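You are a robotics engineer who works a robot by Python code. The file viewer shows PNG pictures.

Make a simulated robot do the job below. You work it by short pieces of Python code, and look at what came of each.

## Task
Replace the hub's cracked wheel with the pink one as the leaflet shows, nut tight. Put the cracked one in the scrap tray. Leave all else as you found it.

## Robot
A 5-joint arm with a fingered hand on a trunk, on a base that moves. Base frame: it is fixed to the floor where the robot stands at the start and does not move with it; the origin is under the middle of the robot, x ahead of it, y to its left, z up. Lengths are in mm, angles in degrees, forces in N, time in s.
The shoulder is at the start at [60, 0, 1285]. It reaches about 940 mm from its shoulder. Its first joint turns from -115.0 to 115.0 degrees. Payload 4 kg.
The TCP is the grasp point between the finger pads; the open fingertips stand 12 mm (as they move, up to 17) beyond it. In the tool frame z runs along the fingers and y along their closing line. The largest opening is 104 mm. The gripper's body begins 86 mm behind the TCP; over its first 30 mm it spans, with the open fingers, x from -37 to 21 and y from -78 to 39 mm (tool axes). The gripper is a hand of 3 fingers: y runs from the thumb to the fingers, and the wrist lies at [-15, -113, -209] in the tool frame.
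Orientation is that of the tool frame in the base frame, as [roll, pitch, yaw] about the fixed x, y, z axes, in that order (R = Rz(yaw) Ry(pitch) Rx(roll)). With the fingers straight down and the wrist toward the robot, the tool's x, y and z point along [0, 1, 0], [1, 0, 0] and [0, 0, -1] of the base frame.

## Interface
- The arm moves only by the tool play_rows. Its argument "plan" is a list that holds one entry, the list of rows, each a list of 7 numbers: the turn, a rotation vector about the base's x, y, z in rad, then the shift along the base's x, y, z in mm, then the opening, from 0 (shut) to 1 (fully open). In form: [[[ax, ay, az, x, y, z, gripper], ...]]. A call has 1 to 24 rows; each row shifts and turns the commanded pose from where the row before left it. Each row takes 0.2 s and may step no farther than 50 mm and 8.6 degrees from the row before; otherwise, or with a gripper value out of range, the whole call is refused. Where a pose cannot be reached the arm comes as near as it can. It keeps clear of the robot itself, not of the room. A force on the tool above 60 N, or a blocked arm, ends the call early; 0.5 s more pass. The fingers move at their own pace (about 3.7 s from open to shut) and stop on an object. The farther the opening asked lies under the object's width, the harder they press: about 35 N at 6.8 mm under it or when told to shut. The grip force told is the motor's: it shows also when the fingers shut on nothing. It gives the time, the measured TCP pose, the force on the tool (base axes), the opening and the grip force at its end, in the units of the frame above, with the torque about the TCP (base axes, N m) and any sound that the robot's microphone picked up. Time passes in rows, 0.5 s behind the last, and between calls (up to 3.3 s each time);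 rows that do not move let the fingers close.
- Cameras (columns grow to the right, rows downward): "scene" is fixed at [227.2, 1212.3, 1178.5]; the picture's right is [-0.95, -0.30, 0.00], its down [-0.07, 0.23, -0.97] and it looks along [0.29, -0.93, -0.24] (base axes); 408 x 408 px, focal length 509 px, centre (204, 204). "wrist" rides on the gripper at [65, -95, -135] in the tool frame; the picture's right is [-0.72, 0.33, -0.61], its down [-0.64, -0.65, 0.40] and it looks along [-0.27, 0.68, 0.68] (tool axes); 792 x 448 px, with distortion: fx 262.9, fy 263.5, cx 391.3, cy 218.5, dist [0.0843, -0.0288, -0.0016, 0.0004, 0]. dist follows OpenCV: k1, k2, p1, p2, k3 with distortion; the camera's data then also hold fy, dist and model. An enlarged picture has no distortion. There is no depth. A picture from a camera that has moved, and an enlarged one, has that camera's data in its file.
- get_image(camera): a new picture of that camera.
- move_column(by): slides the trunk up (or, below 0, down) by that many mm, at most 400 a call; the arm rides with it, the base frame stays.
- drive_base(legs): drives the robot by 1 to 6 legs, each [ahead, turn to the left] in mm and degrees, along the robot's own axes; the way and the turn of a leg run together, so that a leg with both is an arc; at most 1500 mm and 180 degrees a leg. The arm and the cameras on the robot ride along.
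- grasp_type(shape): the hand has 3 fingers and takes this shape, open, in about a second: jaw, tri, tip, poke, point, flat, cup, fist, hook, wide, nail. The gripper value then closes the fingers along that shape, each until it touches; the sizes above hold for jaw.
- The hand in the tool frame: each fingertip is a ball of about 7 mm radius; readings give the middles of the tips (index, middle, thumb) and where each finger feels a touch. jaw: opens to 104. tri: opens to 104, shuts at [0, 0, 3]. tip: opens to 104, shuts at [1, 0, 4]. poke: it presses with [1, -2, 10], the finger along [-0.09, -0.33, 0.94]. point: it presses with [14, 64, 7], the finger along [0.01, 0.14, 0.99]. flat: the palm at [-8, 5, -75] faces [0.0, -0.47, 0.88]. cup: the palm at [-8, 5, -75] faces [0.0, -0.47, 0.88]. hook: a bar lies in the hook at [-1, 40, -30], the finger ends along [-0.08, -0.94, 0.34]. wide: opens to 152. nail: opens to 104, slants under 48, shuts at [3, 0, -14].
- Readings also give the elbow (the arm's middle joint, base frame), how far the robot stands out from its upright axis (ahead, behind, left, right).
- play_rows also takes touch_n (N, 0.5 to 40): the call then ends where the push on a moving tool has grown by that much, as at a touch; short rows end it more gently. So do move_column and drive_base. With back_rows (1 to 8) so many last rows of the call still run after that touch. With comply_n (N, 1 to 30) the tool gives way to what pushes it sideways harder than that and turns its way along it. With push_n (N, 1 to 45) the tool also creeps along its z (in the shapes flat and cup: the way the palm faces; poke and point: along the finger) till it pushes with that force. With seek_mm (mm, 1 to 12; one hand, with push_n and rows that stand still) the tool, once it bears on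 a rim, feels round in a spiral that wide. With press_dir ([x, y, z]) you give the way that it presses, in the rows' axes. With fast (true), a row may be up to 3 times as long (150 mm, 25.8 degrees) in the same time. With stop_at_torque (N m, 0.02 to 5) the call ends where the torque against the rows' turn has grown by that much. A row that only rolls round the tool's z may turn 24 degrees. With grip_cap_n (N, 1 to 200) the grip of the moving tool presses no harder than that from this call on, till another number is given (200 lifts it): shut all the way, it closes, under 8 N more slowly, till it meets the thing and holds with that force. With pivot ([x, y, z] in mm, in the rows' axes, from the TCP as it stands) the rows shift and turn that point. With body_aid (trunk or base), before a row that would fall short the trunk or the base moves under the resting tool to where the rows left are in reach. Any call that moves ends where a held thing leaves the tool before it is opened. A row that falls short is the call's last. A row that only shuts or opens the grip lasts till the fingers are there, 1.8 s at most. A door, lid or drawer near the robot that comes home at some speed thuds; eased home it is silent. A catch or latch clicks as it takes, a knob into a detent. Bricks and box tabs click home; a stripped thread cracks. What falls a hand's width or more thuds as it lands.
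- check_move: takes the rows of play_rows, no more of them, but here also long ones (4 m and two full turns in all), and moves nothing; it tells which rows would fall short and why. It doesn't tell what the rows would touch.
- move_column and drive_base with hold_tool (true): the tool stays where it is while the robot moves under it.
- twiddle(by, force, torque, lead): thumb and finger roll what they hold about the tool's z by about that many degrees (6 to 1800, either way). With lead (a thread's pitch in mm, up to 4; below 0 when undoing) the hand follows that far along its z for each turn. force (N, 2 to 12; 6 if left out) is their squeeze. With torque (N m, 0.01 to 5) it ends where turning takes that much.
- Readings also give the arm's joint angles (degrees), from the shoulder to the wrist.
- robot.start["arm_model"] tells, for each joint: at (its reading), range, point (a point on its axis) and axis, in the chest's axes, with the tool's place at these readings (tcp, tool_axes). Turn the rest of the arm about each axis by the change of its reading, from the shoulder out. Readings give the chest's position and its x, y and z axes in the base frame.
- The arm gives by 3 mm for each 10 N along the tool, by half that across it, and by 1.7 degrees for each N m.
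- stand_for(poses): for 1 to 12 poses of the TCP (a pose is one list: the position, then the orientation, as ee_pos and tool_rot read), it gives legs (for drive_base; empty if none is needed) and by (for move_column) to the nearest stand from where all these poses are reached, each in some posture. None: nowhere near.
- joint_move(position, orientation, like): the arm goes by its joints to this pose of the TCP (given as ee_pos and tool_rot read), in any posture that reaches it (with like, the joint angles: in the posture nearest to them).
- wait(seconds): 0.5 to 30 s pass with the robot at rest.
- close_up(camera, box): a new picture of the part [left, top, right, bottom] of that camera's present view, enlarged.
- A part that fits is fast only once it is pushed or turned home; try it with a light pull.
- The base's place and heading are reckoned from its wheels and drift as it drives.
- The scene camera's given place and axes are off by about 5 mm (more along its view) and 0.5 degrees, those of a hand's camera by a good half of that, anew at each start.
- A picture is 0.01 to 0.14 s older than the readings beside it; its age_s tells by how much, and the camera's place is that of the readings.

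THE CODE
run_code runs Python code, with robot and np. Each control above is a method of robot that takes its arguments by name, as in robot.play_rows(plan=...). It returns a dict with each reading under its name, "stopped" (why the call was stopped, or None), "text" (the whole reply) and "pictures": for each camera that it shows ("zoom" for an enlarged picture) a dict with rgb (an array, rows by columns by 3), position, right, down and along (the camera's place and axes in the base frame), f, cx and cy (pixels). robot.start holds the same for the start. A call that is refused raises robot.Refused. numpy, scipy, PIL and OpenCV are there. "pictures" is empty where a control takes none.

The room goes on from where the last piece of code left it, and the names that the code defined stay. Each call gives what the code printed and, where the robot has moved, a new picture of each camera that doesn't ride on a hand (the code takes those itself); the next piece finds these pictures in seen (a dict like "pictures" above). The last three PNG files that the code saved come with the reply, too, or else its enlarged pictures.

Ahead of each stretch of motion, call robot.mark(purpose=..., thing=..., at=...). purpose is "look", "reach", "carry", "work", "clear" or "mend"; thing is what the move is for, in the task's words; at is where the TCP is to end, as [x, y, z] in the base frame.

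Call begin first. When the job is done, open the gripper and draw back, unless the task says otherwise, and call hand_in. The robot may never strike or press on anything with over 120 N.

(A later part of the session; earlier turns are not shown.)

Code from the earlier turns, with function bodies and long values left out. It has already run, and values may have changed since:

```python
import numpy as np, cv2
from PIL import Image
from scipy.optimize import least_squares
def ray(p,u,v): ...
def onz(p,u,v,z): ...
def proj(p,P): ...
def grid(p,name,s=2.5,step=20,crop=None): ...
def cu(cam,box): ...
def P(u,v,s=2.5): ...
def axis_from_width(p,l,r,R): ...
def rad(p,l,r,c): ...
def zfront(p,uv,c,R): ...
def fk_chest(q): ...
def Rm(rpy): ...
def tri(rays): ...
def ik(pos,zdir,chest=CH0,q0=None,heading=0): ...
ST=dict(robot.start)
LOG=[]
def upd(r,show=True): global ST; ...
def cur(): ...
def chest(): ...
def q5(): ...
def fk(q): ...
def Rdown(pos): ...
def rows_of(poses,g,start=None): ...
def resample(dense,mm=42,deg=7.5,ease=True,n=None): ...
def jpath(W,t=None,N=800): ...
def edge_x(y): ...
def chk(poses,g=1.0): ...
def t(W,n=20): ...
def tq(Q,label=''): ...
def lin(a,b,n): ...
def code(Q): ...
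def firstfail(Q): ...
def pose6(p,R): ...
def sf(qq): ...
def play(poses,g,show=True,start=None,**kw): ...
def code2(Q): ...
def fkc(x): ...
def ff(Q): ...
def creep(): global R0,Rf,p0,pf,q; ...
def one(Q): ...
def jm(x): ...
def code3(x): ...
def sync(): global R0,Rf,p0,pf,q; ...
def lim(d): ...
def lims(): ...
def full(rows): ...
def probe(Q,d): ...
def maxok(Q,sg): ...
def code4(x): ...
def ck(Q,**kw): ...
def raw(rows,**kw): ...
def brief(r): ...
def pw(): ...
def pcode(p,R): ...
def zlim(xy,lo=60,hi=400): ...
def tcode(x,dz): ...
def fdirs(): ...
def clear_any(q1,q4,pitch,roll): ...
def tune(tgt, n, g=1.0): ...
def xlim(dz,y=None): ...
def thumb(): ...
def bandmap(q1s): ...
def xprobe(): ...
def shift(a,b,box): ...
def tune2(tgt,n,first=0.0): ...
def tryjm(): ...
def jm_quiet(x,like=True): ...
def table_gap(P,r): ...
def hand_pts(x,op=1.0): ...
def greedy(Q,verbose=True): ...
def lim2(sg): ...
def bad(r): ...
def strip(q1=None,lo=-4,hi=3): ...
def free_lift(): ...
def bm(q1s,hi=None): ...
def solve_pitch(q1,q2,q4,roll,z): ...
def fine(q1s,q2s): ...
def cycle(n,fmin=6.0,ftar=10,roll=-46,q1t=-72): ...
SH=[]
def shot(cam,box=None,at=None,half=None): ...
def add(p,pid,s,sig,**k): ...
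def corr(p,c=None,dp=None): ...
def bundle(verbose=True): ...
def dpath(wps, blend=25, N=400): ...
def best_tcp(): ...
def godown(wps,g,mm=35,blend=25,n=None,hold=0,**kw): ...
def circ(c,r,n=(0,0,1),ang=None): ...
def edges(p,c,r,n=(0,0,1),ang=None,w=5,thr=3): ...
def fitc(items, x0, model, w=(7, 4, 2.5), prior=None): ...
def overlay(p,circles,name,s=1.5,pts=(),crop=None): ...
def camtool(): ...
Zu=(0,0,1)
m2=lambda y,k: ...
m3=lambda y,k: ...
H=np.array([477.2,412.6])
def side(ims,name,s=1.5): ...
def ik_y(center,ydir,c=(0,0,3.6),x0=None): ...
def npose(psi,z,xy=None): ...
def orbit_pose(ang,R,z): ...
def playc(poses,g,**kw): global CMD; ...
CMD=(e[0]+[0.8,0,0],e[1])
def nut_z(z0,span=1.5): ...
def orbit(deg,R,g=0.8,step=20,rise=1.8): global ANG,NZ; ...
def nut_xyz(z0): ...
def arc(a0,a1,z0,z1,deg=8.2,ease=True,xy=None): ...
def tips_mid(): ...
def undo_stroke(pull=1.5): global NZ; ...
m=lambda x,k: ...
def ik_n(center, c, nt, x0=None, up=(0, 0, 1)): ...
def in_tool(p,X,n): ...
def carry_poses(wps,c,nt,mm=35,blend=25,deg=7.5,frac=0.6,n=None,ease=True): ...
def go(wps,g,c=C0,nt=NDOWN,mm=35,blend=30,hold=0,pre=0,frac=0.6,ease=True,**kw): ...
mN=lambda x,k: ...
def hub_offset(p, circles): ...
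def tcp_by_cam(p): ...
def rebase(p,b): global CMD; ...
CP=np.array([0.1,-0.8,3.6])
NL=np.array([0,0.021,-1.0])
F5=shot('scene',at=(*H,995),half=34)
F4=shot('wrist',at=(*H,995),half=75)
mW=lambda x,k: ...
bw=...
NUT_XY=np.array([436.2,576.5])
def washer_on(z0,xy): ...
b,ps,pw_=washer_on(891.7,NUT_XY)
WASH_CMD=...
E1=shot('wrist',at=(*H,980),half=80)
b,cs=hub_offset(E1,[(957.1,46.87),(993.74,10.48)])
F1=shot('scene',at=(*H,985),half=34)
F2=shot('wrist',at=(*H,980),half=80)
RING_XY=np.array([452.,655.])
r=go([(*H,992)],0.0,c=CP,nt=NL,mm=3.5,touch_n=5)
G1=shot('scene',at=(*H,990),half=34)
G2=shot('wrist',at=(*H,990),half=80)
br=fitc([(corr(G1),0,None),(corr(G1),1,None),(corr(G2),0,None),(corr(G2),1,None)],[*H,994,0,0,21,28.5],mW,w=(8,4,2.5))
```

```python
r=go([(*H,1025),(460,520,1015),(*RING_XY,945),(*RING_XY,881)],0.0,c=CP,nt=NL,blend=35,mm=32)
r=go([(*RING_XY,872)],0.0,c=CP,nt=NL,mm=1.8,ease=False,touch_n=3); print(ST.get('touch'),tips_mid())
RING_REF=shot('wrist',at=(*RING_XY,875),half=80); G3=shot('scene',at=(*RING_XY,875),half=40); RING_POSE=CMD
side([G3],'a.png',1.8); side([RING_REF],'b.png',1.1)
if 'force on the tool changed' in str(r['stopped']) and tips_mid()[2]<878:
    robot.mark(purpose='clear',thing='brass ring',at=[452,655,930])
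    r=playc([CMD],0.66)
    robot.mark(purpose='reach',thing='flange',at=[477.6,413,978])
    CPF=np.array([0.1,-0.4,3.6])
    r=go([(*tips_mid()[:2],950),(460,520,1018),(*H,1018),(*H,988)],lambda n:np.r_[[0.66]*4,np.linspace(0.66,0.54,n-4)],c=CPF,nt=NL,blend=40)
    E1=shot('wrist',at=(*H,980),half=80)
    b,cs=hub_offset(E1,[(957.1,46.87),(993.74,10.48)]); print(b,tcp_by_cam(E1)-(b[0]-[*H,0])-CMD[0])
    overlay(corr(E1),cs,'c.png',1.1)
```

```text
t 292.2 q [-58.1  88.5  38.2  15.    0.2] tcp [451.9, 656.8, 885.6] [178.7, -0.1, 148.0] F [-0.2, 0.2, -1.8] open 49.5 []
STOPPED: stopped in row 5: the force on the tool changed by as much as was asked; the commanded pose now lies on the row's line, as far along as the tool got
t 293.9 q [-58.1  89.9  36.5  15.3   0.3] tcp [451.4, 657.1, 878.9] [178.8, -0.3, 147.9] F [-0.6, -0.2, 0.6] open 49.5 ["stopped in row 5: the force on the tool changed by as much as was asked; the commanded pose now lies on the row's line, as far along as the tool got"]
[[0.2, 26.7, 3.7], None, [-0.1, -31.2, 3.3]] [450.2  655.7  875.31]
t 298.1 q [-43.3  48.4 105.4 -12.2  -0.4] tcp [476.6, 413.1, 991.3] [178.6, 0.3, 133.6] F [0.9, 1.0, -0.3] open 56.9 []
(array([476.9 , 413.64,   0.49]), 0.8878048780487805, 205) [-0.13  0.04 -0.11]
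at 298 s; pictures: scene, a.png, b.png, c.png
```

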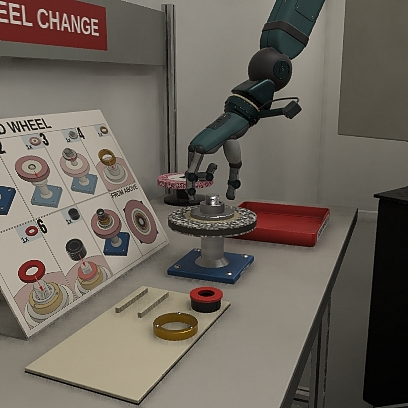

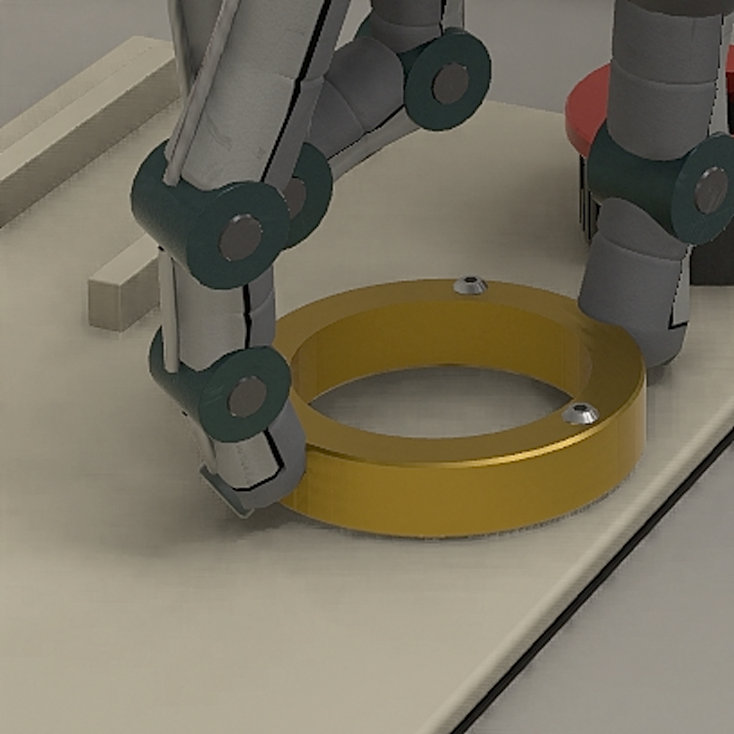

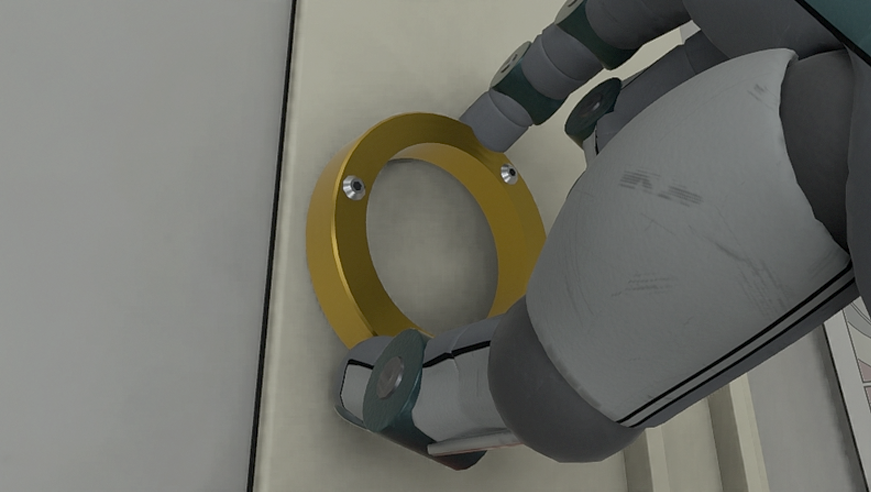

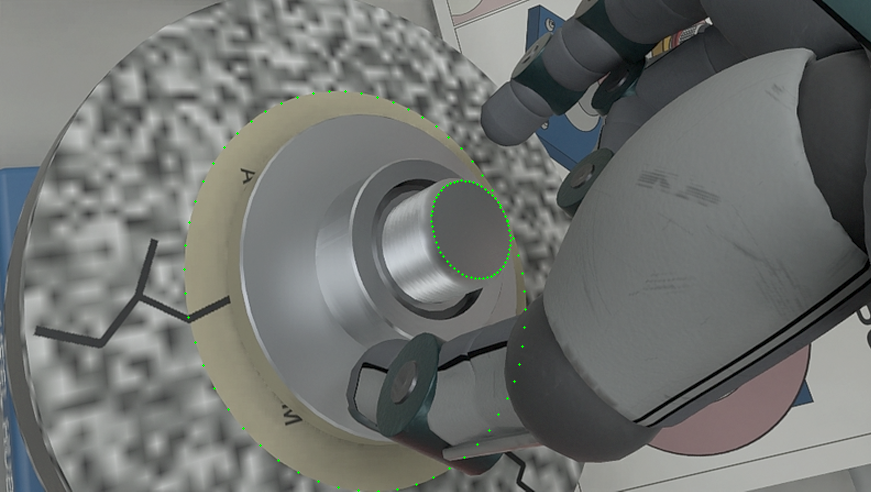

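```python
r=go([(*H,974.3)],0.5,c=CPF,nt=NL,mm=6,touch_n=4)
r=playc([CMD]*2,0.0,grip_cap_n=16); brief(r); print(ST['fingertips'],ST.get('touch'),ST['finger_force'],ST['mean force'],tips_mid())
FL_XY=np.array([524.6,597.])
robot.mark(purpose='carry',thing='flange',at=[524.6,597,895.5])
FL_SEAT=shot('wrist',at=(*H,975),half=80)
r=go([(*H,996)],0.0,c=CPF,nt=NL,mm=4,touch_n=8); print(ST.get('touch'))
G0=shot('scene',at=(*H,985),half=34)
if not bad(r): r=go([(*H,1020)],0.0,c=CPF,nt=NL,mm=10,hold=2); print(ST.get('touch'),ST.get('mean force'))
G1=shot('scene',at=(*H,995),half=34); G2=shot('wrist',at=(*H,995),half=90); side([G0,G1],'a.png'); side([G2],'b.png',1.2)
```

```text
t 299.4 q [-43.3  50.4 104.7 -13.4  -0.4] tcp [477.4, 412.8, 978.1] [178.6, 0.3, 133.6] F [-0.2, -0.3, 0.9] open 51.8 []
t 301.1 q [-43.3  50.5 104.6 -13.4  -0.4] tcp [477.2, 414.1, 976.4] [178.7, 0.3, 133.6] F [0.0, -0.4, 1.2] open 35.6 []
[[-0.2, 23.4, 4.4], [-8.3, -2.9, -53.5], [0.1, -25.8, 3.1]] [[-1.0, 20.2, 3.7], None, [0.6, -20.6, 3.0]] 15.7 [0.16, 0.14, -0.15] [476.44 413.28 972.62]
t 303.0 q [-43.2  47.4 105.8 -11.5  -0.4] tcp [478.3, 413.2, 999.8] [178.7, 0.3, 133.6] F [-0.7, 0.6, -2.3] open 35.4 []
[[-1.6, 20.9, 3.9], None, [-0.2, -20.6, 2.3]]
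t 304.4 q [-43.3  44.1 106.8  -9.2  -0.4] tcp [476.0, 413.4, 1023.0] [178.6, 0.2, 133.6] F [0.8, -0.4, -1.8] open 35.4 []
[[-1.9, 20.4, 3.9], None, [-0.7, -20.5, 2.7]] [0.31, 0.21, -2.41]
at 304 s; pictures: scene, a.png, b.png
```

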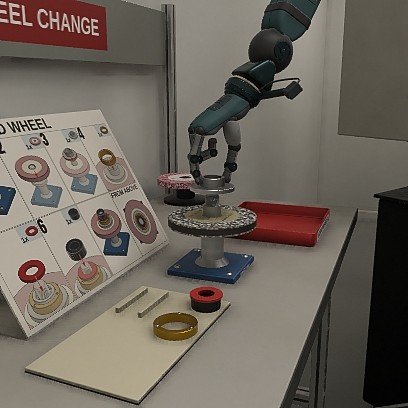

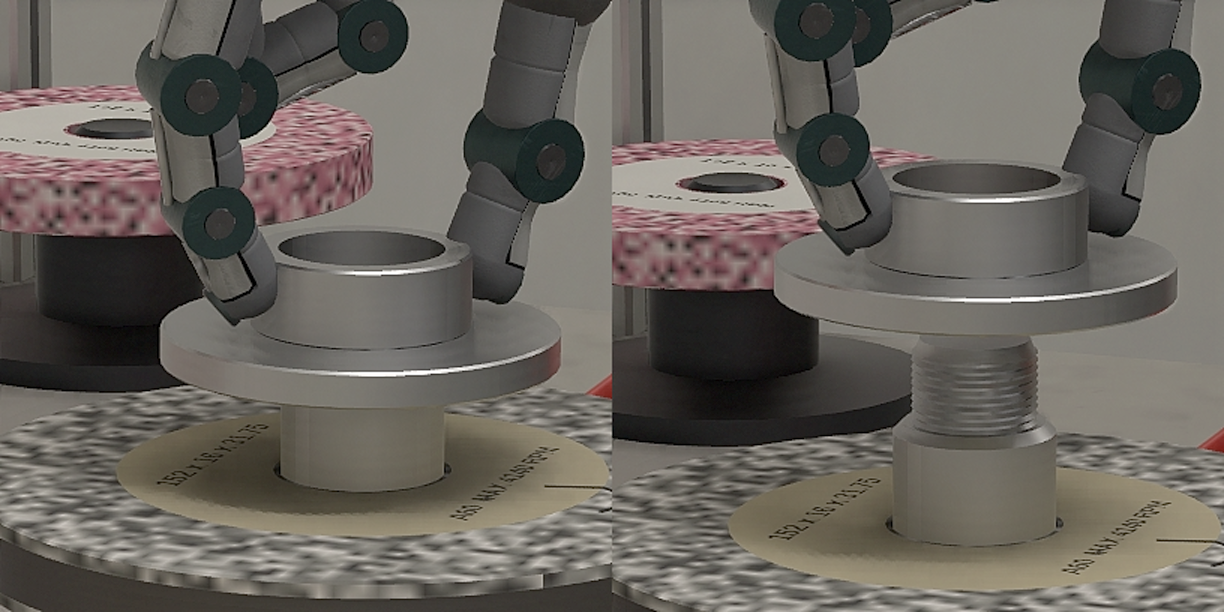

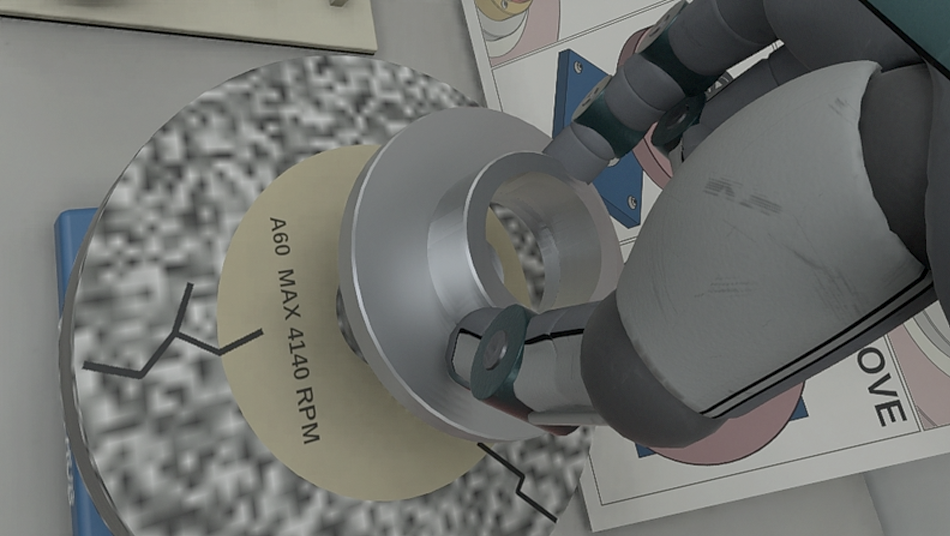

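```python
bf=fitc([(corr(G1),0,None),(corr(G1),1,None),(corr(G2),0,None),(corr(G2),1,None)],[*H,1024.7,0,0,16,20.3],mW,w=(8,4,2.5)); print('flange',bf)
r=go([(*H,1035),(505,530,1025),(*FL_XY,965),(*FL_XY,898)],0.0,c=CPF,nt=NL,blend=35,mm=30)
r=go([(*FL_XY,889)],0.0,c=CPF,nt=NL,mm=1.8,ease=False,touch_n=3.5); print(ST.get('touch'),tips_mid())
FL_REF=shot('wrist',at=(*FL_XY,890),half=80); G3=shot('scene',at=(*FL_XY,885),half=40); FL_POSE=CMD
side([G3],'a.png',1.8); side([FL_REF],'b.png',1.1)
G4=shot('scene',at=(*H,965),half=52); side([G4],'c.png',2)
```

```text
flange (array([ 477.  ,  412.49, 1023.85,   -0.01,   -0.01,   15.86,   20.48]), 0.8128654970760234, 342)
t 307.0 q [-51.   83.5  45.7  12.5  -0.2] tcp [525.3, 598.9, 901.6] [178.9, 0.3, 141.3] F [0.6, 0.2, -2.0] open 35.2 []
STOPPED: stopped in row 5: the force on the tool changed by as much as was asked; the commanded pose now lies on the row's line, as far along as the tool got
t 308.8 q [-51.   84.5  44.8  12.5  -0.2] tcp [525.1, 598.9, 894.4] [178.9, 0.2, 141.3] F [0.1, -0.4, -0.2] open 35.2 ["stopped in row 5: the force on the tool changed by as much as was asked; the commanded pose now lies on the row's line, as far along as the tool got"]
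[[-1.0, 20.5, 3.7], None, [-0.4, -21.7, 2.3]] [525.3  597.46 891.58]
at 309 s; pictures: scene, a.png, b.png, c.png
```

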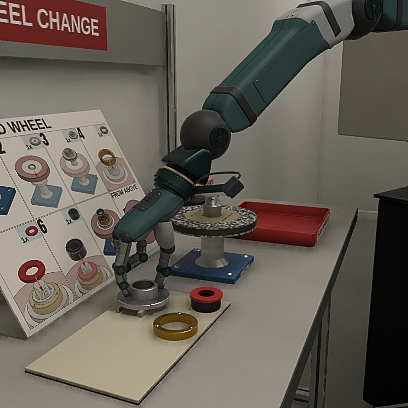

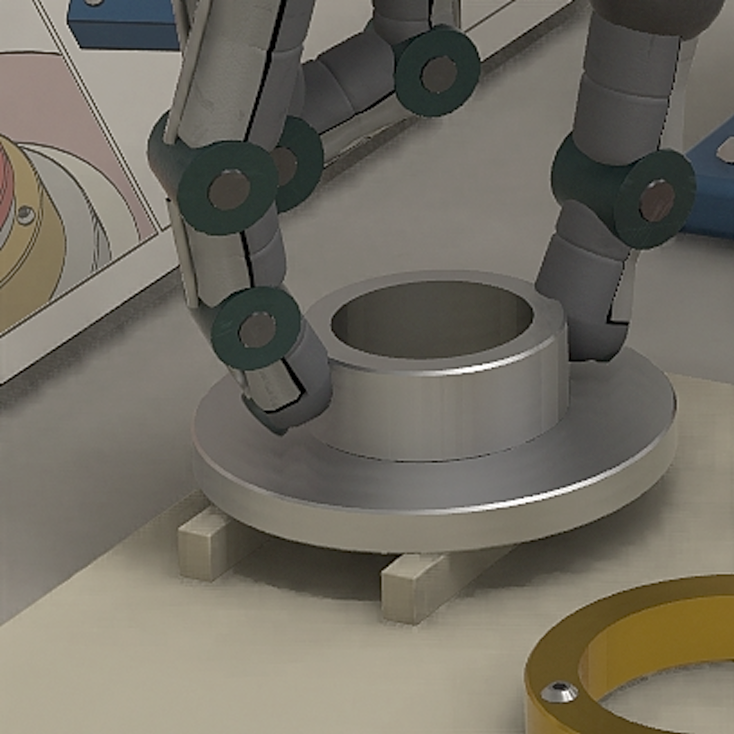

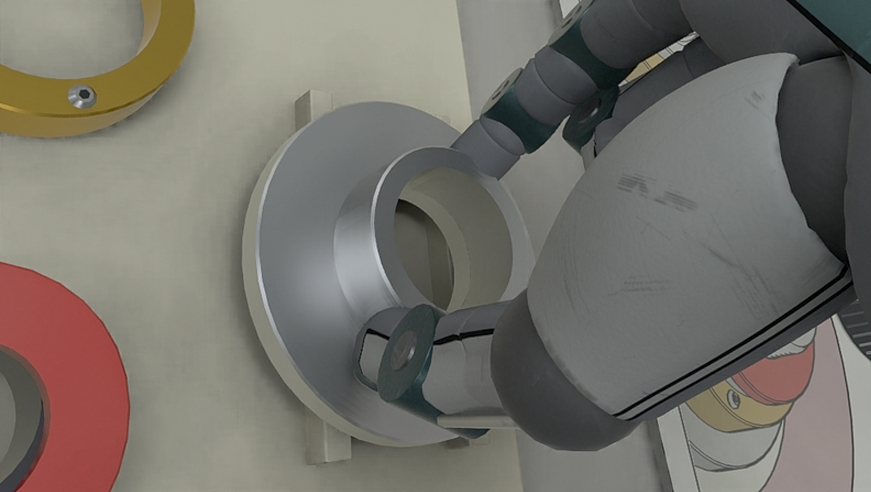

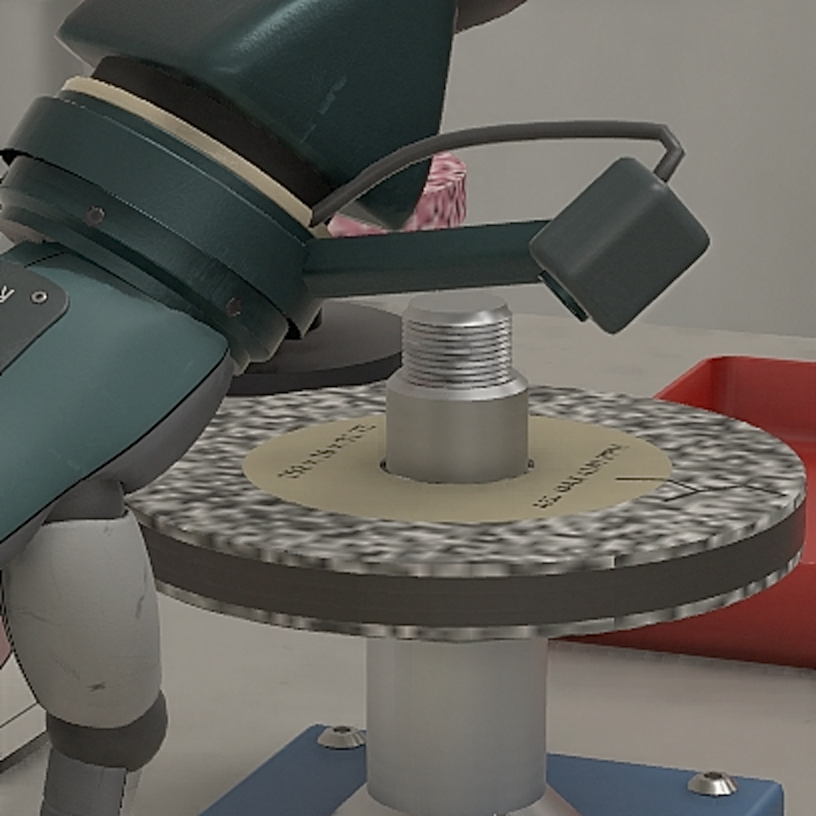

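```python
S=shot('scene'); side([S],'a.png',2.5)
```

```text
at 309 s; pictures: a.png
```

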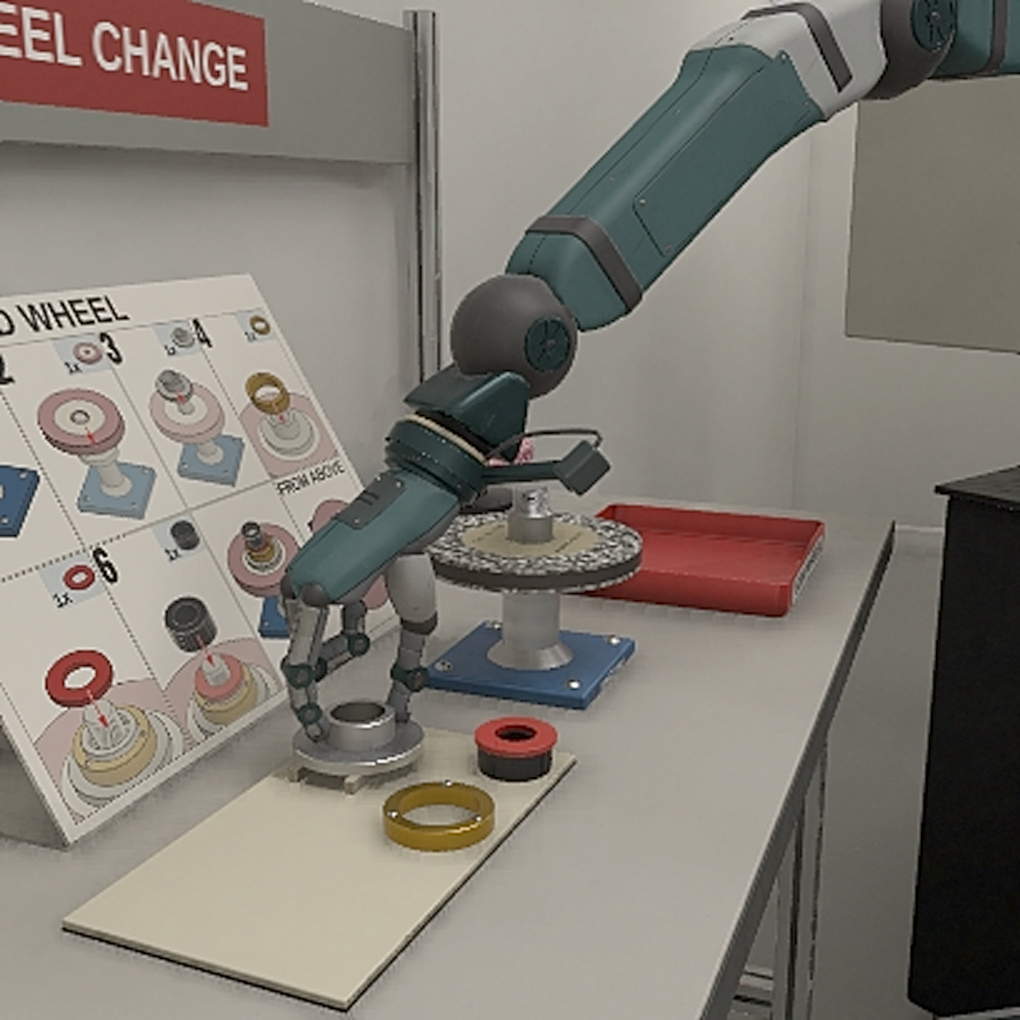

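```python
def toolview(p,name=None,xp=0,yr=(-110,110),zr=(-140,25),s=4.5):
    c=corr(p); ys=np.arange(yr[0],yr[1],1/s); zs=np.arange(zr[0],zr[1],1/s)
    Y,Z=np.meshgrid(ys,zs); X=p['tcp']+np.stack([np.full(Y.size,xp),Y.ravel(),Z.ravel()],1)@p['R'].T
    uv=proj(c,X).astype(np.float32); im=cv2.remap(p['rgb'],uv[:,0].reshape(Y.shape)-.5,uv[:,1].reshape(Y.shape)-.5,cv2.INTER_CUBIC)
    im=(255*(im/255.)**0.6).astype(np.uint8).copy()
    for y in range(yr[0],yr[1],10):
        for z in range(zr[0],zr[1],10): cv2.circle(im,(int((y-yr[0])*s),int((z-zr[0])*s)),2 if (y%50==0 and z%50==0) else 1,(0,255,0),-1)
    for t in p['tips']: cv2.drawMarker(im,(int((t[1]-yr[0])*s),int((t[2]-zr[0])*s)),(255,0,0),0,10)
    if name: Image.fromarray(im).save(name)
    return im
p=shot('scene',at=cur()[0]+[0,0,60],half=70); toolview(p,'a.png')
print([(i,p['cam'],p['rgb'].shape[:2],round(p['f']),p['tips'][:,1].round().tolist()) for i,p in enumerate(SH) if p['cam']=='scene'])
print(set((l.get('shape'),round(l.get('opening',0)/5)*5) for l in LOG))
```

```text
[(1, 'scene', (408, 408), 2595, [38.0, -4.0, -39.0]), (4, 'scene', (408, 408), 2595, [38.0, -4.0, -39.0]), (7, 'scene', (408, 408), 3052, [37.0, -4.0, -39.0]), (8, 'scene', (408, 408), 3052, [34.0, -4.0, -36.0]), (10, 'scene', (408, 408), 3052, [26.0, -4.0, -25.0]), (12, 'scene', (408, 408), 3052, [26.0, -4.0, -25.0]), (13, 'scene', (408, 408), 3052, [26.0, -1.0, -23.0]), (15, 'scene', (408, 408), 3052, [23.0, -1.0, -24.0]), (17, 'scene', (408, 408), 3052, [48.0, -4.0, -50.0]), (18, 'scene', (408, 408), 3052, [47.0, -4.0, -50.0]), (19, 'scene', (408, 408), 3052, [50.0, -4.0, -50.0]), (20, 'scene', (408, 408), 3052, [53.0, -4.0, -50.0]), (21, 'scene', (408, 408), 3052, [44.0, -4.0, -50.0]), (22, 'scene', (408, 408), 3052, [43.0, -4.0, -50.0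]), (23, 'scene', (408, 408), 3052, [44.0, -4.0, -50.0]), (24, 'scene', (408, 408), 3052, [43.0, -4.0, -50.0]), (25, 'scene', (408, 408), 3052, [43.0, -4.0, -50.0]), (27, 'scene', (408, 408), 3052, [54.0, -4.0, -50.0]), (28, 'scene', (408, 408), 3052, [54.0, -4.0, -50.0]), (30, 'scene', (408, 408), 3052, [45.0, -4.0, -50.0]), (31, 'scene', (408, 408), 3052, [45.0, -4.0, -50.0]), (33, 'scene', (408, 408), 3052, [49.0, -4.0, -50.0]), (34, 'scene', (408, 408), 3052, [49.0, -4.0, -50.0]), (36, 'scene', (408, 408), 3052, [50.0, -4.0, -50.0]), (37, 'scene', (408, 408), 3052, [50.0, -4.0, -50.0]), (39, 'scene', (408, 408), 3052, [24.0, -4.0, -27.0]), (40, 'scene', (408, 408), 3052, [24.0, -4.0, -26.0]), (42, 'scene', (408, 408), 3052, [24.0, -4.0, -26.0]), (44, 'scene', (408, 408), 3052, [38.0, -3.0, -37.0]), (46, 'scene', (408, 408), 3052, [38.0, -3.0, -37.0]), (47, 'scene', (408, 408), 3052, [28.0, -2.0, -29.0]), (49, 'scene', (408, 408), 3052, [14.0, -2.0, -16.0]), (51, 'scene', (408, 408), 3052, [28.0, -3.0, -29.0]), (53, 'scene', (408, 408), 3052, [27.0, -4.0, -29.0]), (54, 'scene', (408, 408), 3052, [27.0, -4.0, -29.0]), (56, 'scene', (408, 408), 3052, [27.0, -4.0, -29.0]), (58, 'scene', (408, 408), 3052, [27.0, -4.0, -29.0]), (61, 'scene', (408, 408), 3052, [31.0, -3.0, -35.0]), (63, 'scene', (408, 408), 3052, [31.0, -3.0, -35.0]), (64, 'scene', (408, 408), 3052, [31.0, -2.0, -35.0]), (67, 'scene', (408, 408), 2595, [31.0, -2.0, -35.0]), (70, 'scene', (408, 408), 3052, [24.0, -2.0, -26.0]), (71, 'scene', (408, 408), 3052, [24.0, -2.0, -26.0]), (74, 'scene', (408, 408), 2595, [24.0, -2.0, -26.0]), (75, 'scene', (408, 408), 1996, [24.0, -2.0, -26.0]), (76, 'scene', (408, 408), 509, [24.0, -2.0, -26.0]), (77, 'scene', (408, 408), 1483, [24.0, -2.0, -26.0])]
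{('jaw', 80), ('tip', 55), ('jaw', 95), ('jaw', 40), ('tip', 70), ('tip', 15), ('tip', 30), ('jaw', 70), ('tip', 100), ('jaw', 85), ('tip', 60), ('jaw', 100), ('tip', 90), ('jaw', 60), ('tip', 35), ('tip', 50), ('jaw', 35), ('tip', 80), ('tip', 25), ('tip', 95), ('tip', 40), ('jaw', 65), ('jaw', 10)}
at 309 s; pictures: a.png
```

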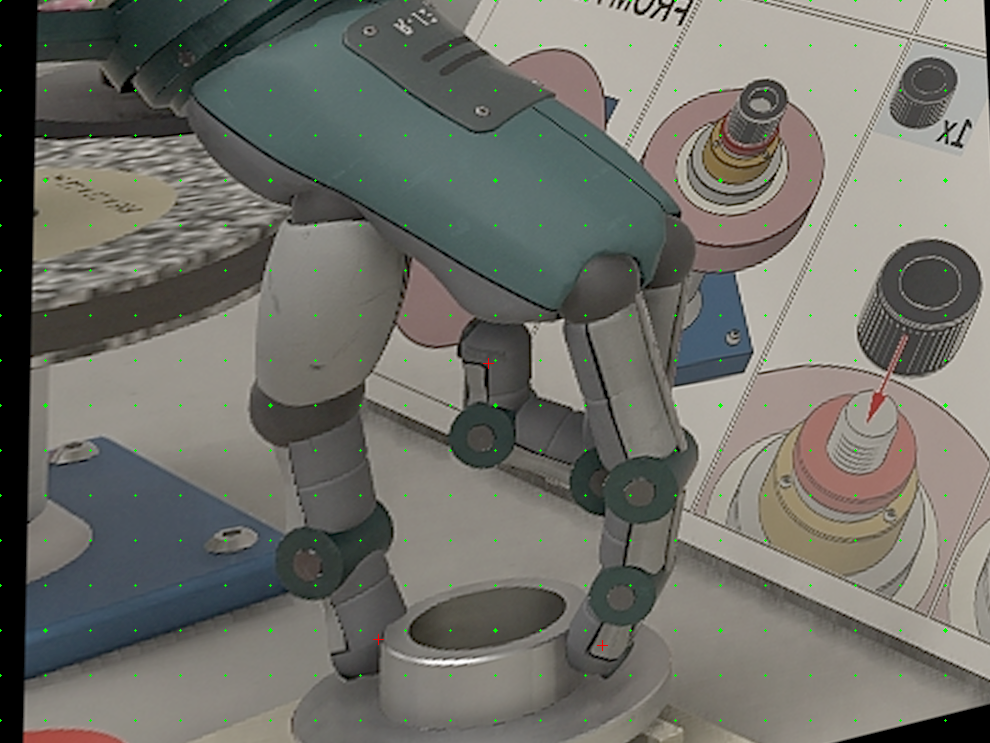

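```python
FL_SET=(CMD,cur(),chest().copy())
robot.mark(purpose='clear',thing='flange',at=[525,599,1060])
r=playc([CMD],0.56); brief(r); print(ST['fingertips'],ST.get('touch'))
FL_OPEN=(shot('scene',at=(*FL_XY,890),half=34),shot('wrist',at=(*FL_XY,890),half=75))
if ST['opening']>50:
    r=upd(robot.move_column(by=165),False); brief(r); CMD=cur(); print(chest())
S=shot('scene'); pw=shot('wrist'); side([S],'a.png',2.5); side([pw],'b.png',1.5); side([FL_OPEN[0]],'c.png',2)
```

```text
t 310.0 q [-51.   84.6  44.7  12.4  -0.2] tcp [525.1, 599.2, 894.1] [178.7, 0.0, 141.2] F [-0.3, -0.2, -0.6] open 58.1 []
[[1.0, 36.3, 4.7], [-9.6, -3.3, -47.4], [0.6, -38.1, 2.7]] [[-1.0, 20.5, 3.7], None, [-0.4, -21.7, 2.3]]
t 312.6 q [-51.   83.7  45.7  12.3  -0.2] tcp [523.7, 598.5, 1059.3] [178.7, 0.0, 141.2] F [0.6, -0.2, -1.0] open 58.4 []
[   0.5   -0.3 1462.5]
at 313 s; pictures: scene, a.png, b.png, c.png
```

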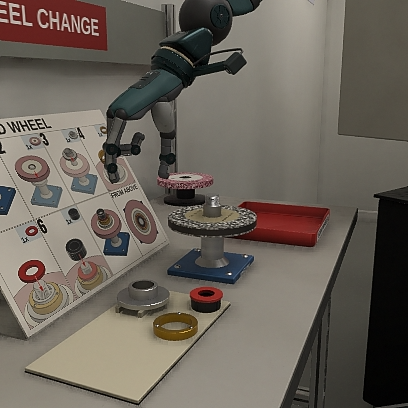

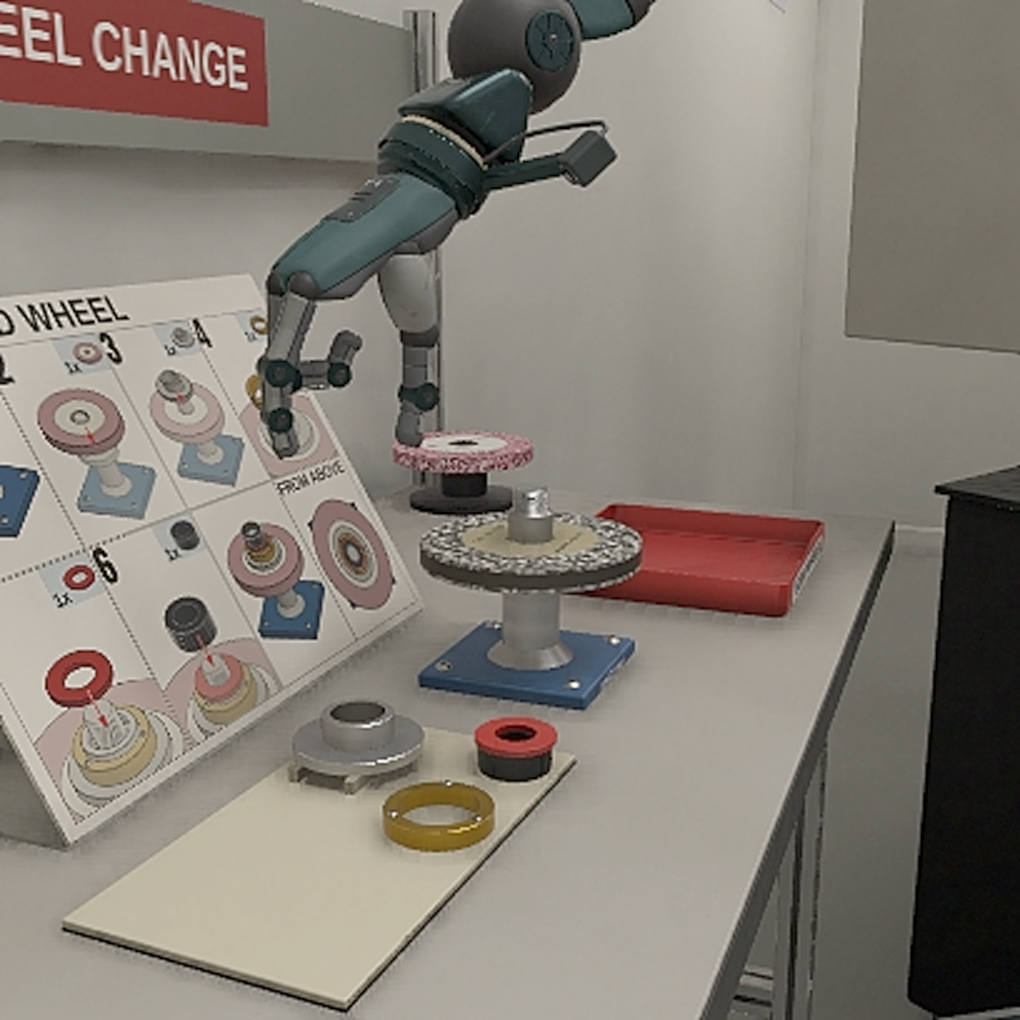

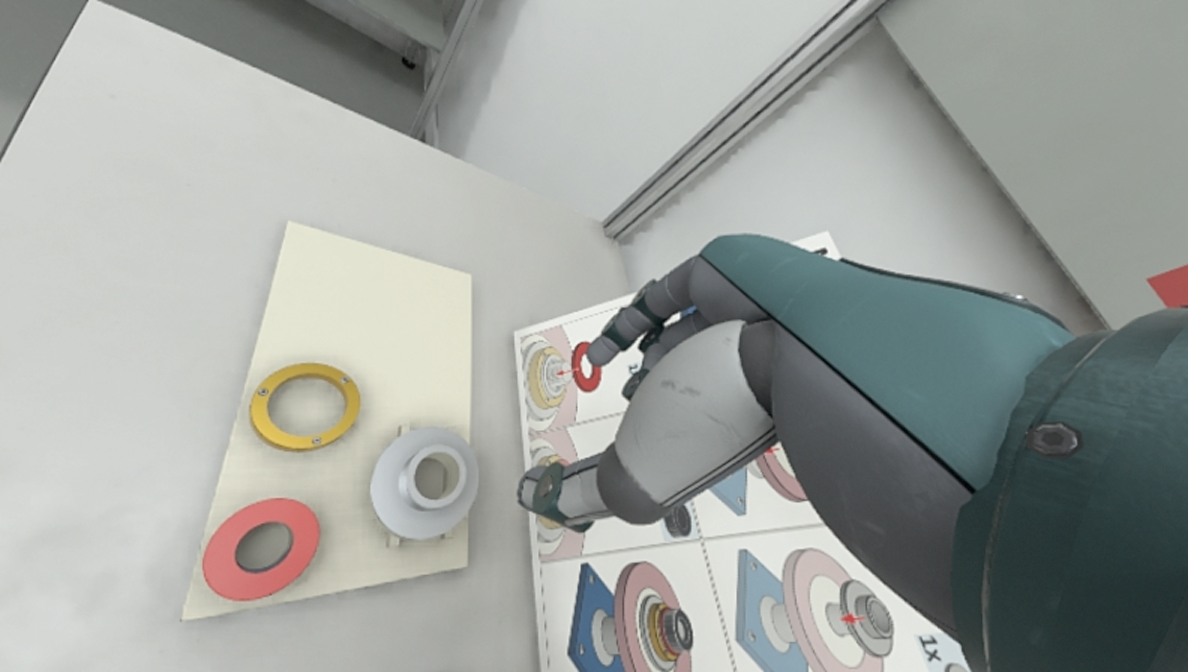

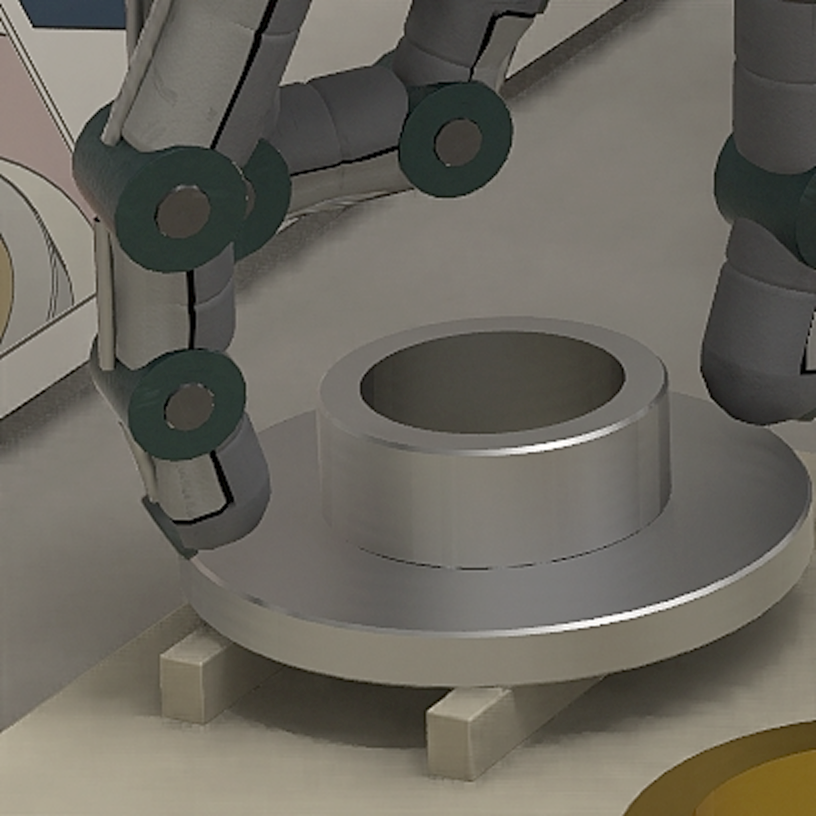

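```python
TR0=shot('scene',box=[222,170,338,286]); PK0=shot('scene',box=[152,155,220,223]); HB0=shot('scene',box=[160,180,266,286])
grid(TR0,'a.png',2.5); grid(PK0,'b.png',2.5); grid(HB0,'c.png',2.5)
def ik_s(center,c,beta,q7,x0=None):
    # tool point c at centre; tool z raised by beta; roll joint fixed
    c=np.array(c,float)
    def f(x):
        p,R=fk(np.r_[x,q7]); return np.r_[p+R@c-center,5*(np.degrees(np.arcsin(R[2,2]))-beta)]
    d=np.array(center)-chest()
    s=least_squares(f,[-np.degrees(np.arctan2(d[1],d[0]-60)),75,80,-50] if x0 is None else x0[:4]); assert np.linalg.norm(s.fun)<0.5,s.fun
    return np.r_[s.x,q7]
for q7 in (170,-170):
    for b in (0,10,20):
        x=ik_s([*H,949],[-2.5,0,53],b,q7); print(q7,b,x.round(1),fk(x)[0].round(1),fk(x)[1][2].round(3))
```

```text
170 0 [-44.8  91.6  96.9 -61.9 170. ] [445.6 370.  949.3] [ 0.14 -0.99 -0.  ]
170 10 [-44.8  99.8  89.5 -72.8 170. ] [446.2 370.5 940.2] [ 0.15 -0.97  0.17]
170 20 [-44.8 108.7  78.7 -80.9 170. ] [447.8 372.1 931.3] [ 0.17 -0.93  0.34]
-170 0 [ -47.1   91.    97.2  -61.6 -170. ] [438.9 375.9 948.7] [-0.14 -0.99  0.  ]
-170 10 [ -47.1   99.1   90.1  -72.7 -170. ] [439.5 376.5 939.4] [-0.16 -0.97  0.17]
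-170 20 [ -47.1  107.9   79.7  -81.1 -170. ] [441.2 378.4 930.5] [-0.17 -0.93  0.34]
at 313 s; pictures: a.png, b.png, c.png
```

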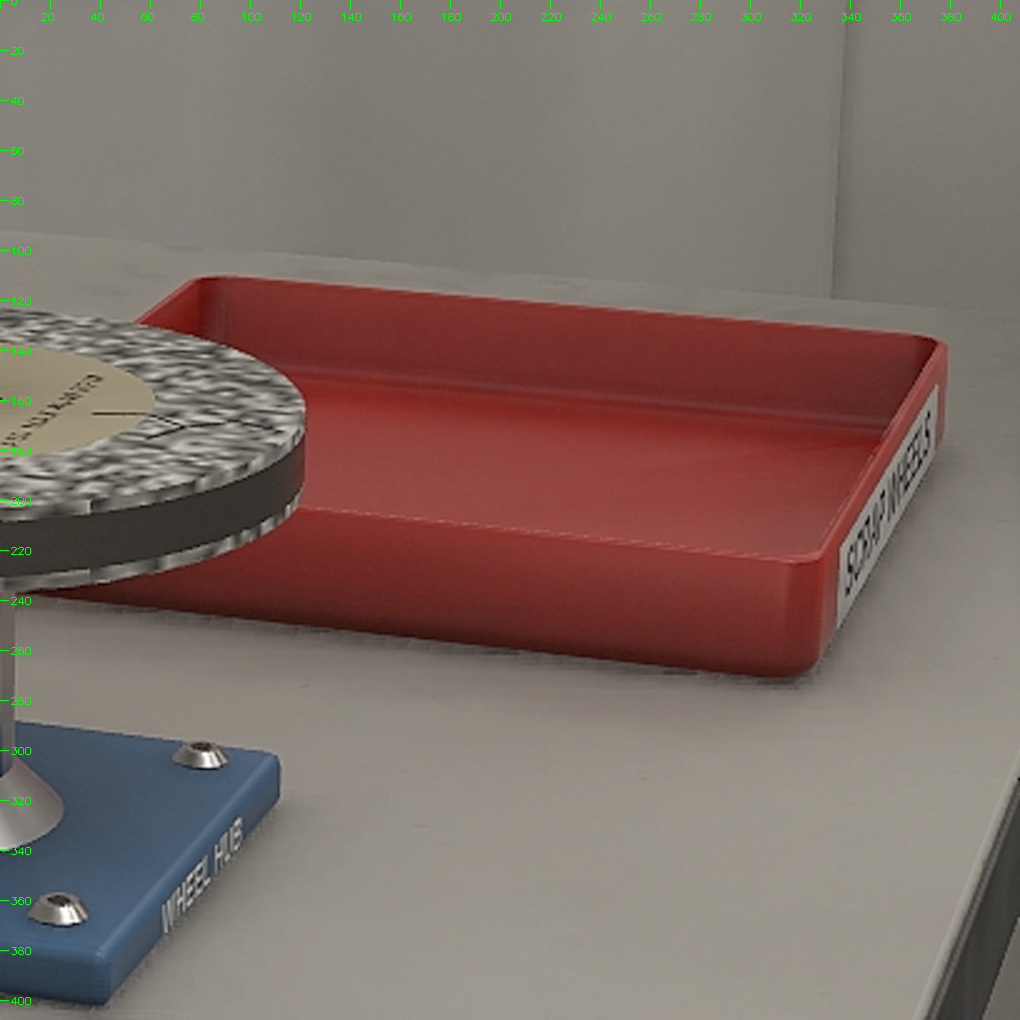

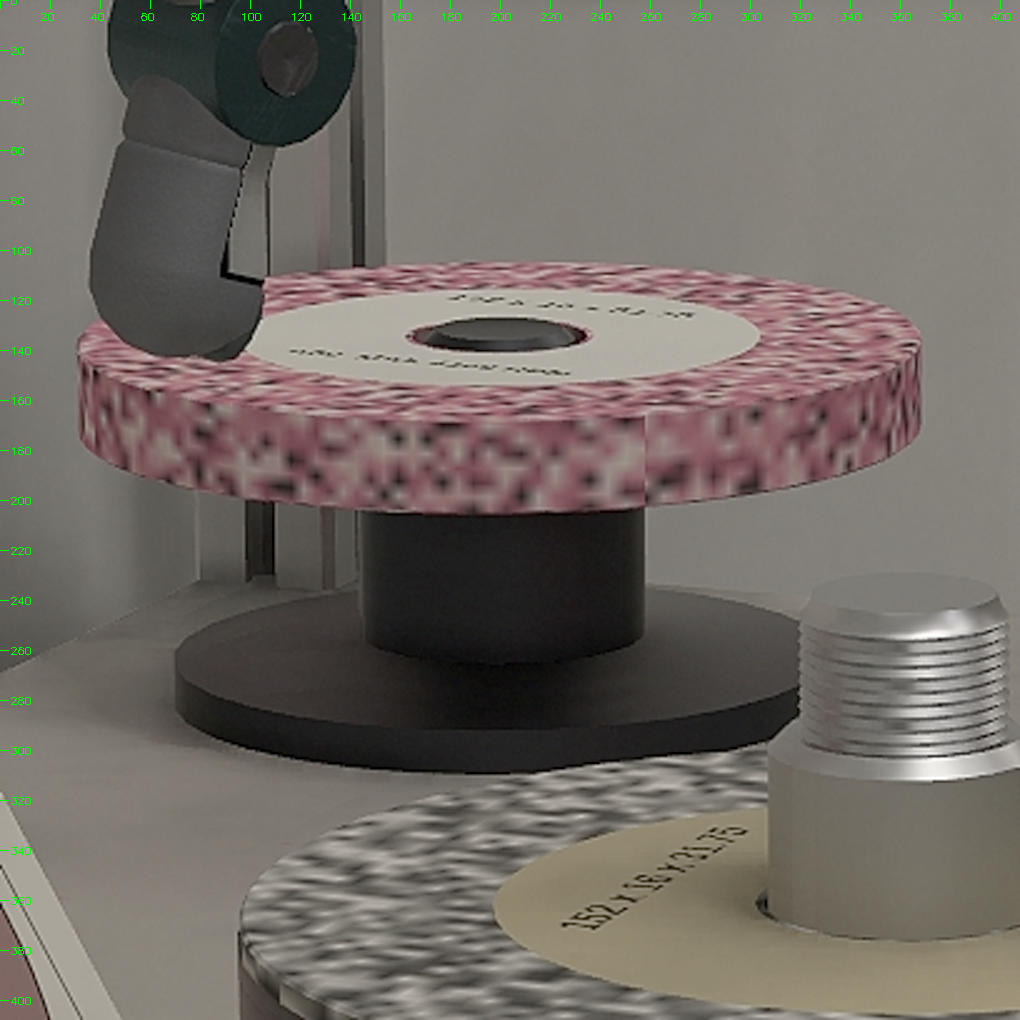

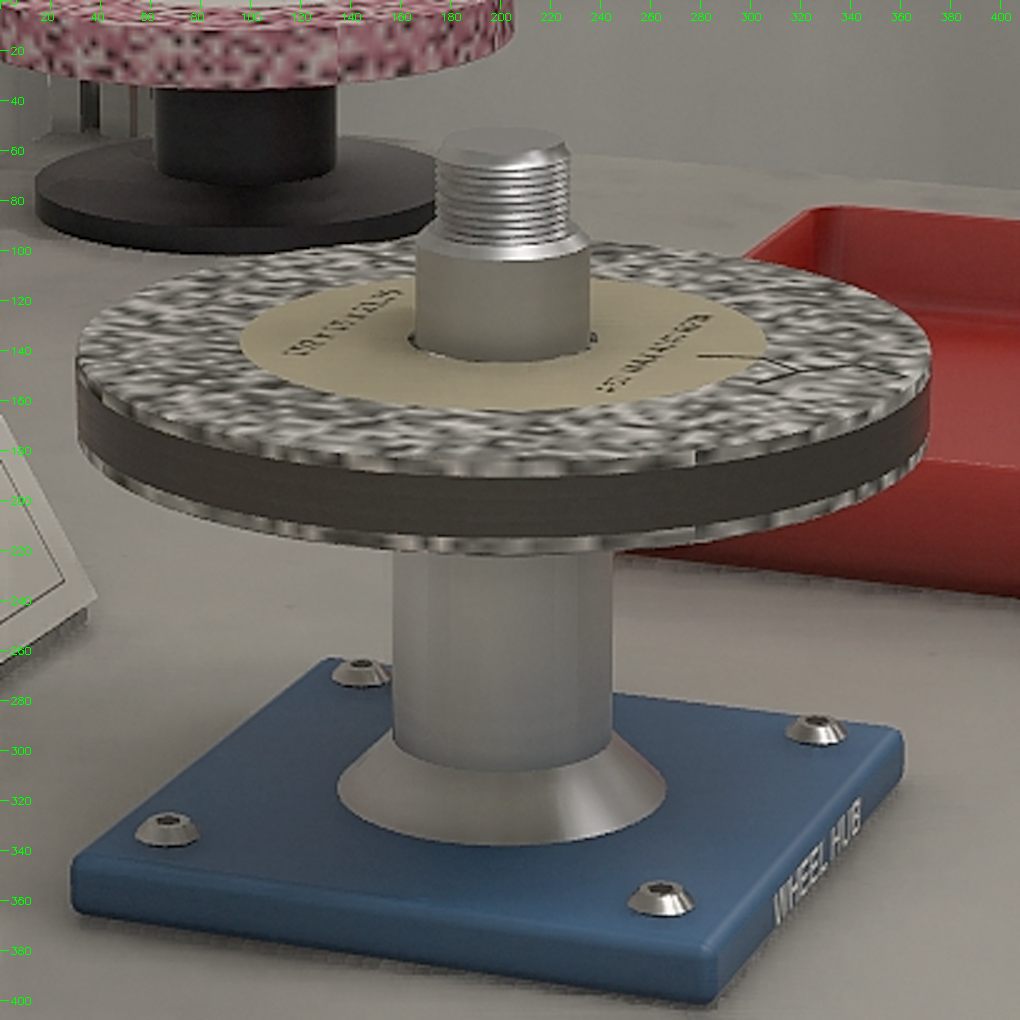

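```python
c=corr(TR0)
A_=onz(c,100/2.5,601/2.5,862); B_=onz(c,740/2.5,673/2.5,862); print('near bottom edge',A_,B_)
for zr in (890,892,894,896):
    print(zr,[onz(c,u/2.5,v/2.5,zr)[:2].round(0).tolist() for u,v in [(300,510),(760,561),(828,545),(944,352),(900,333),(230,277),(190,281),(140,320)]])
c=corr(PK0)
mP=lambda x,k:[((x[0],x[1],x[2]),46.87,Zu),((x[0],x[1],x[2]),x[3],Zu),((x[0],x[1],x[2]-16),x[3],Zu),((x[0],x[1],x[5]),x[4],Zu)][k]
for x0 in ([700,-45,928,76,59,862],):
    X=onz(c,500/2.5,337/2.5,928); print(X); x0[0],x0[1]=X[:2]
    b=fitc([(c,0,None),(c,1,np.arange(190,330,3)),(c,2,np.arange(30,190,3)),(c,3,np.arange(30,120,3))],x0,mP,w=(10,5,3,2.5),prior=lambda y:np.array([(y[5]-862)*5])); print(b)
overlay(c,[mP(b[0],k) for k in range(4)],'a.png',2.5); PKs=b[0]
c=corr(HB0); mG=lambda x,k:[((x[0],x[1],957.1),46.87,Zu),((x[0],x[1],957),x[2],Zu),((x[0],x[1],x[3]),x[2],Zu)][k]
b=fitc([(c,0,None),(c,1,np.arange(200,370,3)),(c,2,np.arange(30,190,3))],[*H,76,941],mG); print(b)
C_keep=list(ST['chest position'])
for cz in (1300,1340,1380,1420,1462):
    ST['chest position']=[0.5,0,cz]; print(cz)
    for nm,X,cc,bt in [('hub pre',[*H,949],[-2.5,0,110],5),('hub',[*H,949],[-2.5,0,53],5),('hub20',[*H,949],[-2.5,0,53],20),('hub up',[*H,1020],[-2.5,0,53],5),('tray hi',[430,135,960],[-2.5,0,53],5),('tray lo',[375,115,880],[0,0,0],-50),('tray lo2',[345,105,880],[0,0,0],-50),('pink',[*PKs[:2],920],[-2.5,0,53],5),('pink15',[*PKs[:2],930],[-2.5,0,53],15)]:
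        print('  ',nm,ik_s(X,cc,bt,170).round(0))
ST['chest position']=C_keep
```

```text
near bottom edge [484.31 237.02 862.  ] [333.61 245.31 862.  ]
890 [[436.0, 242.0], [330.0, 250.0], [317.0, 233.0], [306.0, 46.0], [319.0, 28.0], [504.0, 19.0], [513.0, 27.0], [516.0, 76.0]]
892 [[434.0, 248.0], [329.0, 257.0], [316.0, 240.0], [305.0, 54.0], [318.0, 36.0], [502.0, 28.0], [511.0, 36.0], [514.0, 84.0]]
894 [[433.0, 255.0], [329.0, 263.0], [316.0, 246.0], [305.0, 62.0], [317.0, 45.0], [500.0, 36.0], [510.0, 44.0], [512.0, 91.0]]
896 [[432.0, 262.0], [328.0, 270.0], [315.0, 253.0], [304.0, 70.0], [317.0, 53.0], [498.0, 44.0], [508.0, 52.0], [510.0, 99.0]]
[692.21 -45.9  928.  ]
(array([692.29, -45.74, 928.1 ,  75.5 ,  59.29, 862.  ]), 0.7678571428571429, 224)
(array([477.05, 412.55,  75.45, 940.55]), 0.7165775401069518, 187)
1300
   hub pre [-44.  70. 128. -76. 170.]
   hub [-45.  68. 120. -67. 170.]
   hub20 [-45.  81. 112. -86. 170.]
   hub up [-45.  55. 129. -62. 170.]
   tray hi [ -20.   79.  145. -102.  170.]
   tray lo [-22.  54. 134. -11. 170.]
   tray lo2 [-22.  54. 139. -16. 170.]
   pink [  4.  73. 109. -60. 170.]
   pink15 [  4.  80. 105. -73. 170.]
1340
   hub pre [-44.  77. 122. -78. 170.]
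   hub [-45.  75. 115. -68. 170.]
   hub20 [-45.  88. 105. -86. 170.]
   hub up [-45.  63. 124. -65. 170.]
   tray hi [ -20.   86.  138. -103.  170.]
   tray lo [-22.  62. 129. -14. 170.]
   tray lo2 [-22.  62. 134. -20. 170.]
   pink [  4.  80. 103. -61. 170.]
   pink15 [  4.  86.  98. -73. 170.]
1380
   hub pre [-44.  84. 115. -78. 170.]
   hub [-45.  82. 109. -69. 170.]
   hub20 [-45.  94.  97. -85. 170.]
   hub up [-45.  70. 119. -67. 170.]
   tray hi [ -20.   92.  131. -102.  170.]
   tray lo [-22.  69. 124. -16. 170.]
   tray lo2 [-22.  70. 129. -22. 170.]
   pink [  4.  87.  96. -61. 170.]
   pink15 [  4.  93.  91. -72. 170.]
1420
   hub pre [-44.  91. 108. -78. 170.]
   hub [-45.  88. 102. -69. 170.]
   hub20 [-45. 101.  89. -84. 170.]
   hub up [-45.  77. 113. -68. 170.]
   tray hi [ -20.   98.  124. -100.  170.]
   tray lo [-22.  76. 119. -18. 170.]
   tray lo2 [-22.  77. 123. -23. 170.]
   pink [  4.  93.  89. -61. 170.]
   pink15 [  4. 100.  82. -71. 170.]
1462
   hub pre [-44.  98. 100. -76. 170.]
   hub [-45.  96.  94. -68. 170.]
   hub20 [-45. 109.  79. -81. 170.]
   hub up [-45.  84. 107. -69. 170.]
   tray hi [-20. 104. 116. -98. 170.]
   tray lo [-22.  83. 112. -18. 170.]
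   tray lo2 [-22.  84. 116. -23. 170.]
   pink [  4. 101.  80. -59. 170.]
   pink15 [  4. 108.  72. -68. 170.]
at 313 s; pictures: a.png
```

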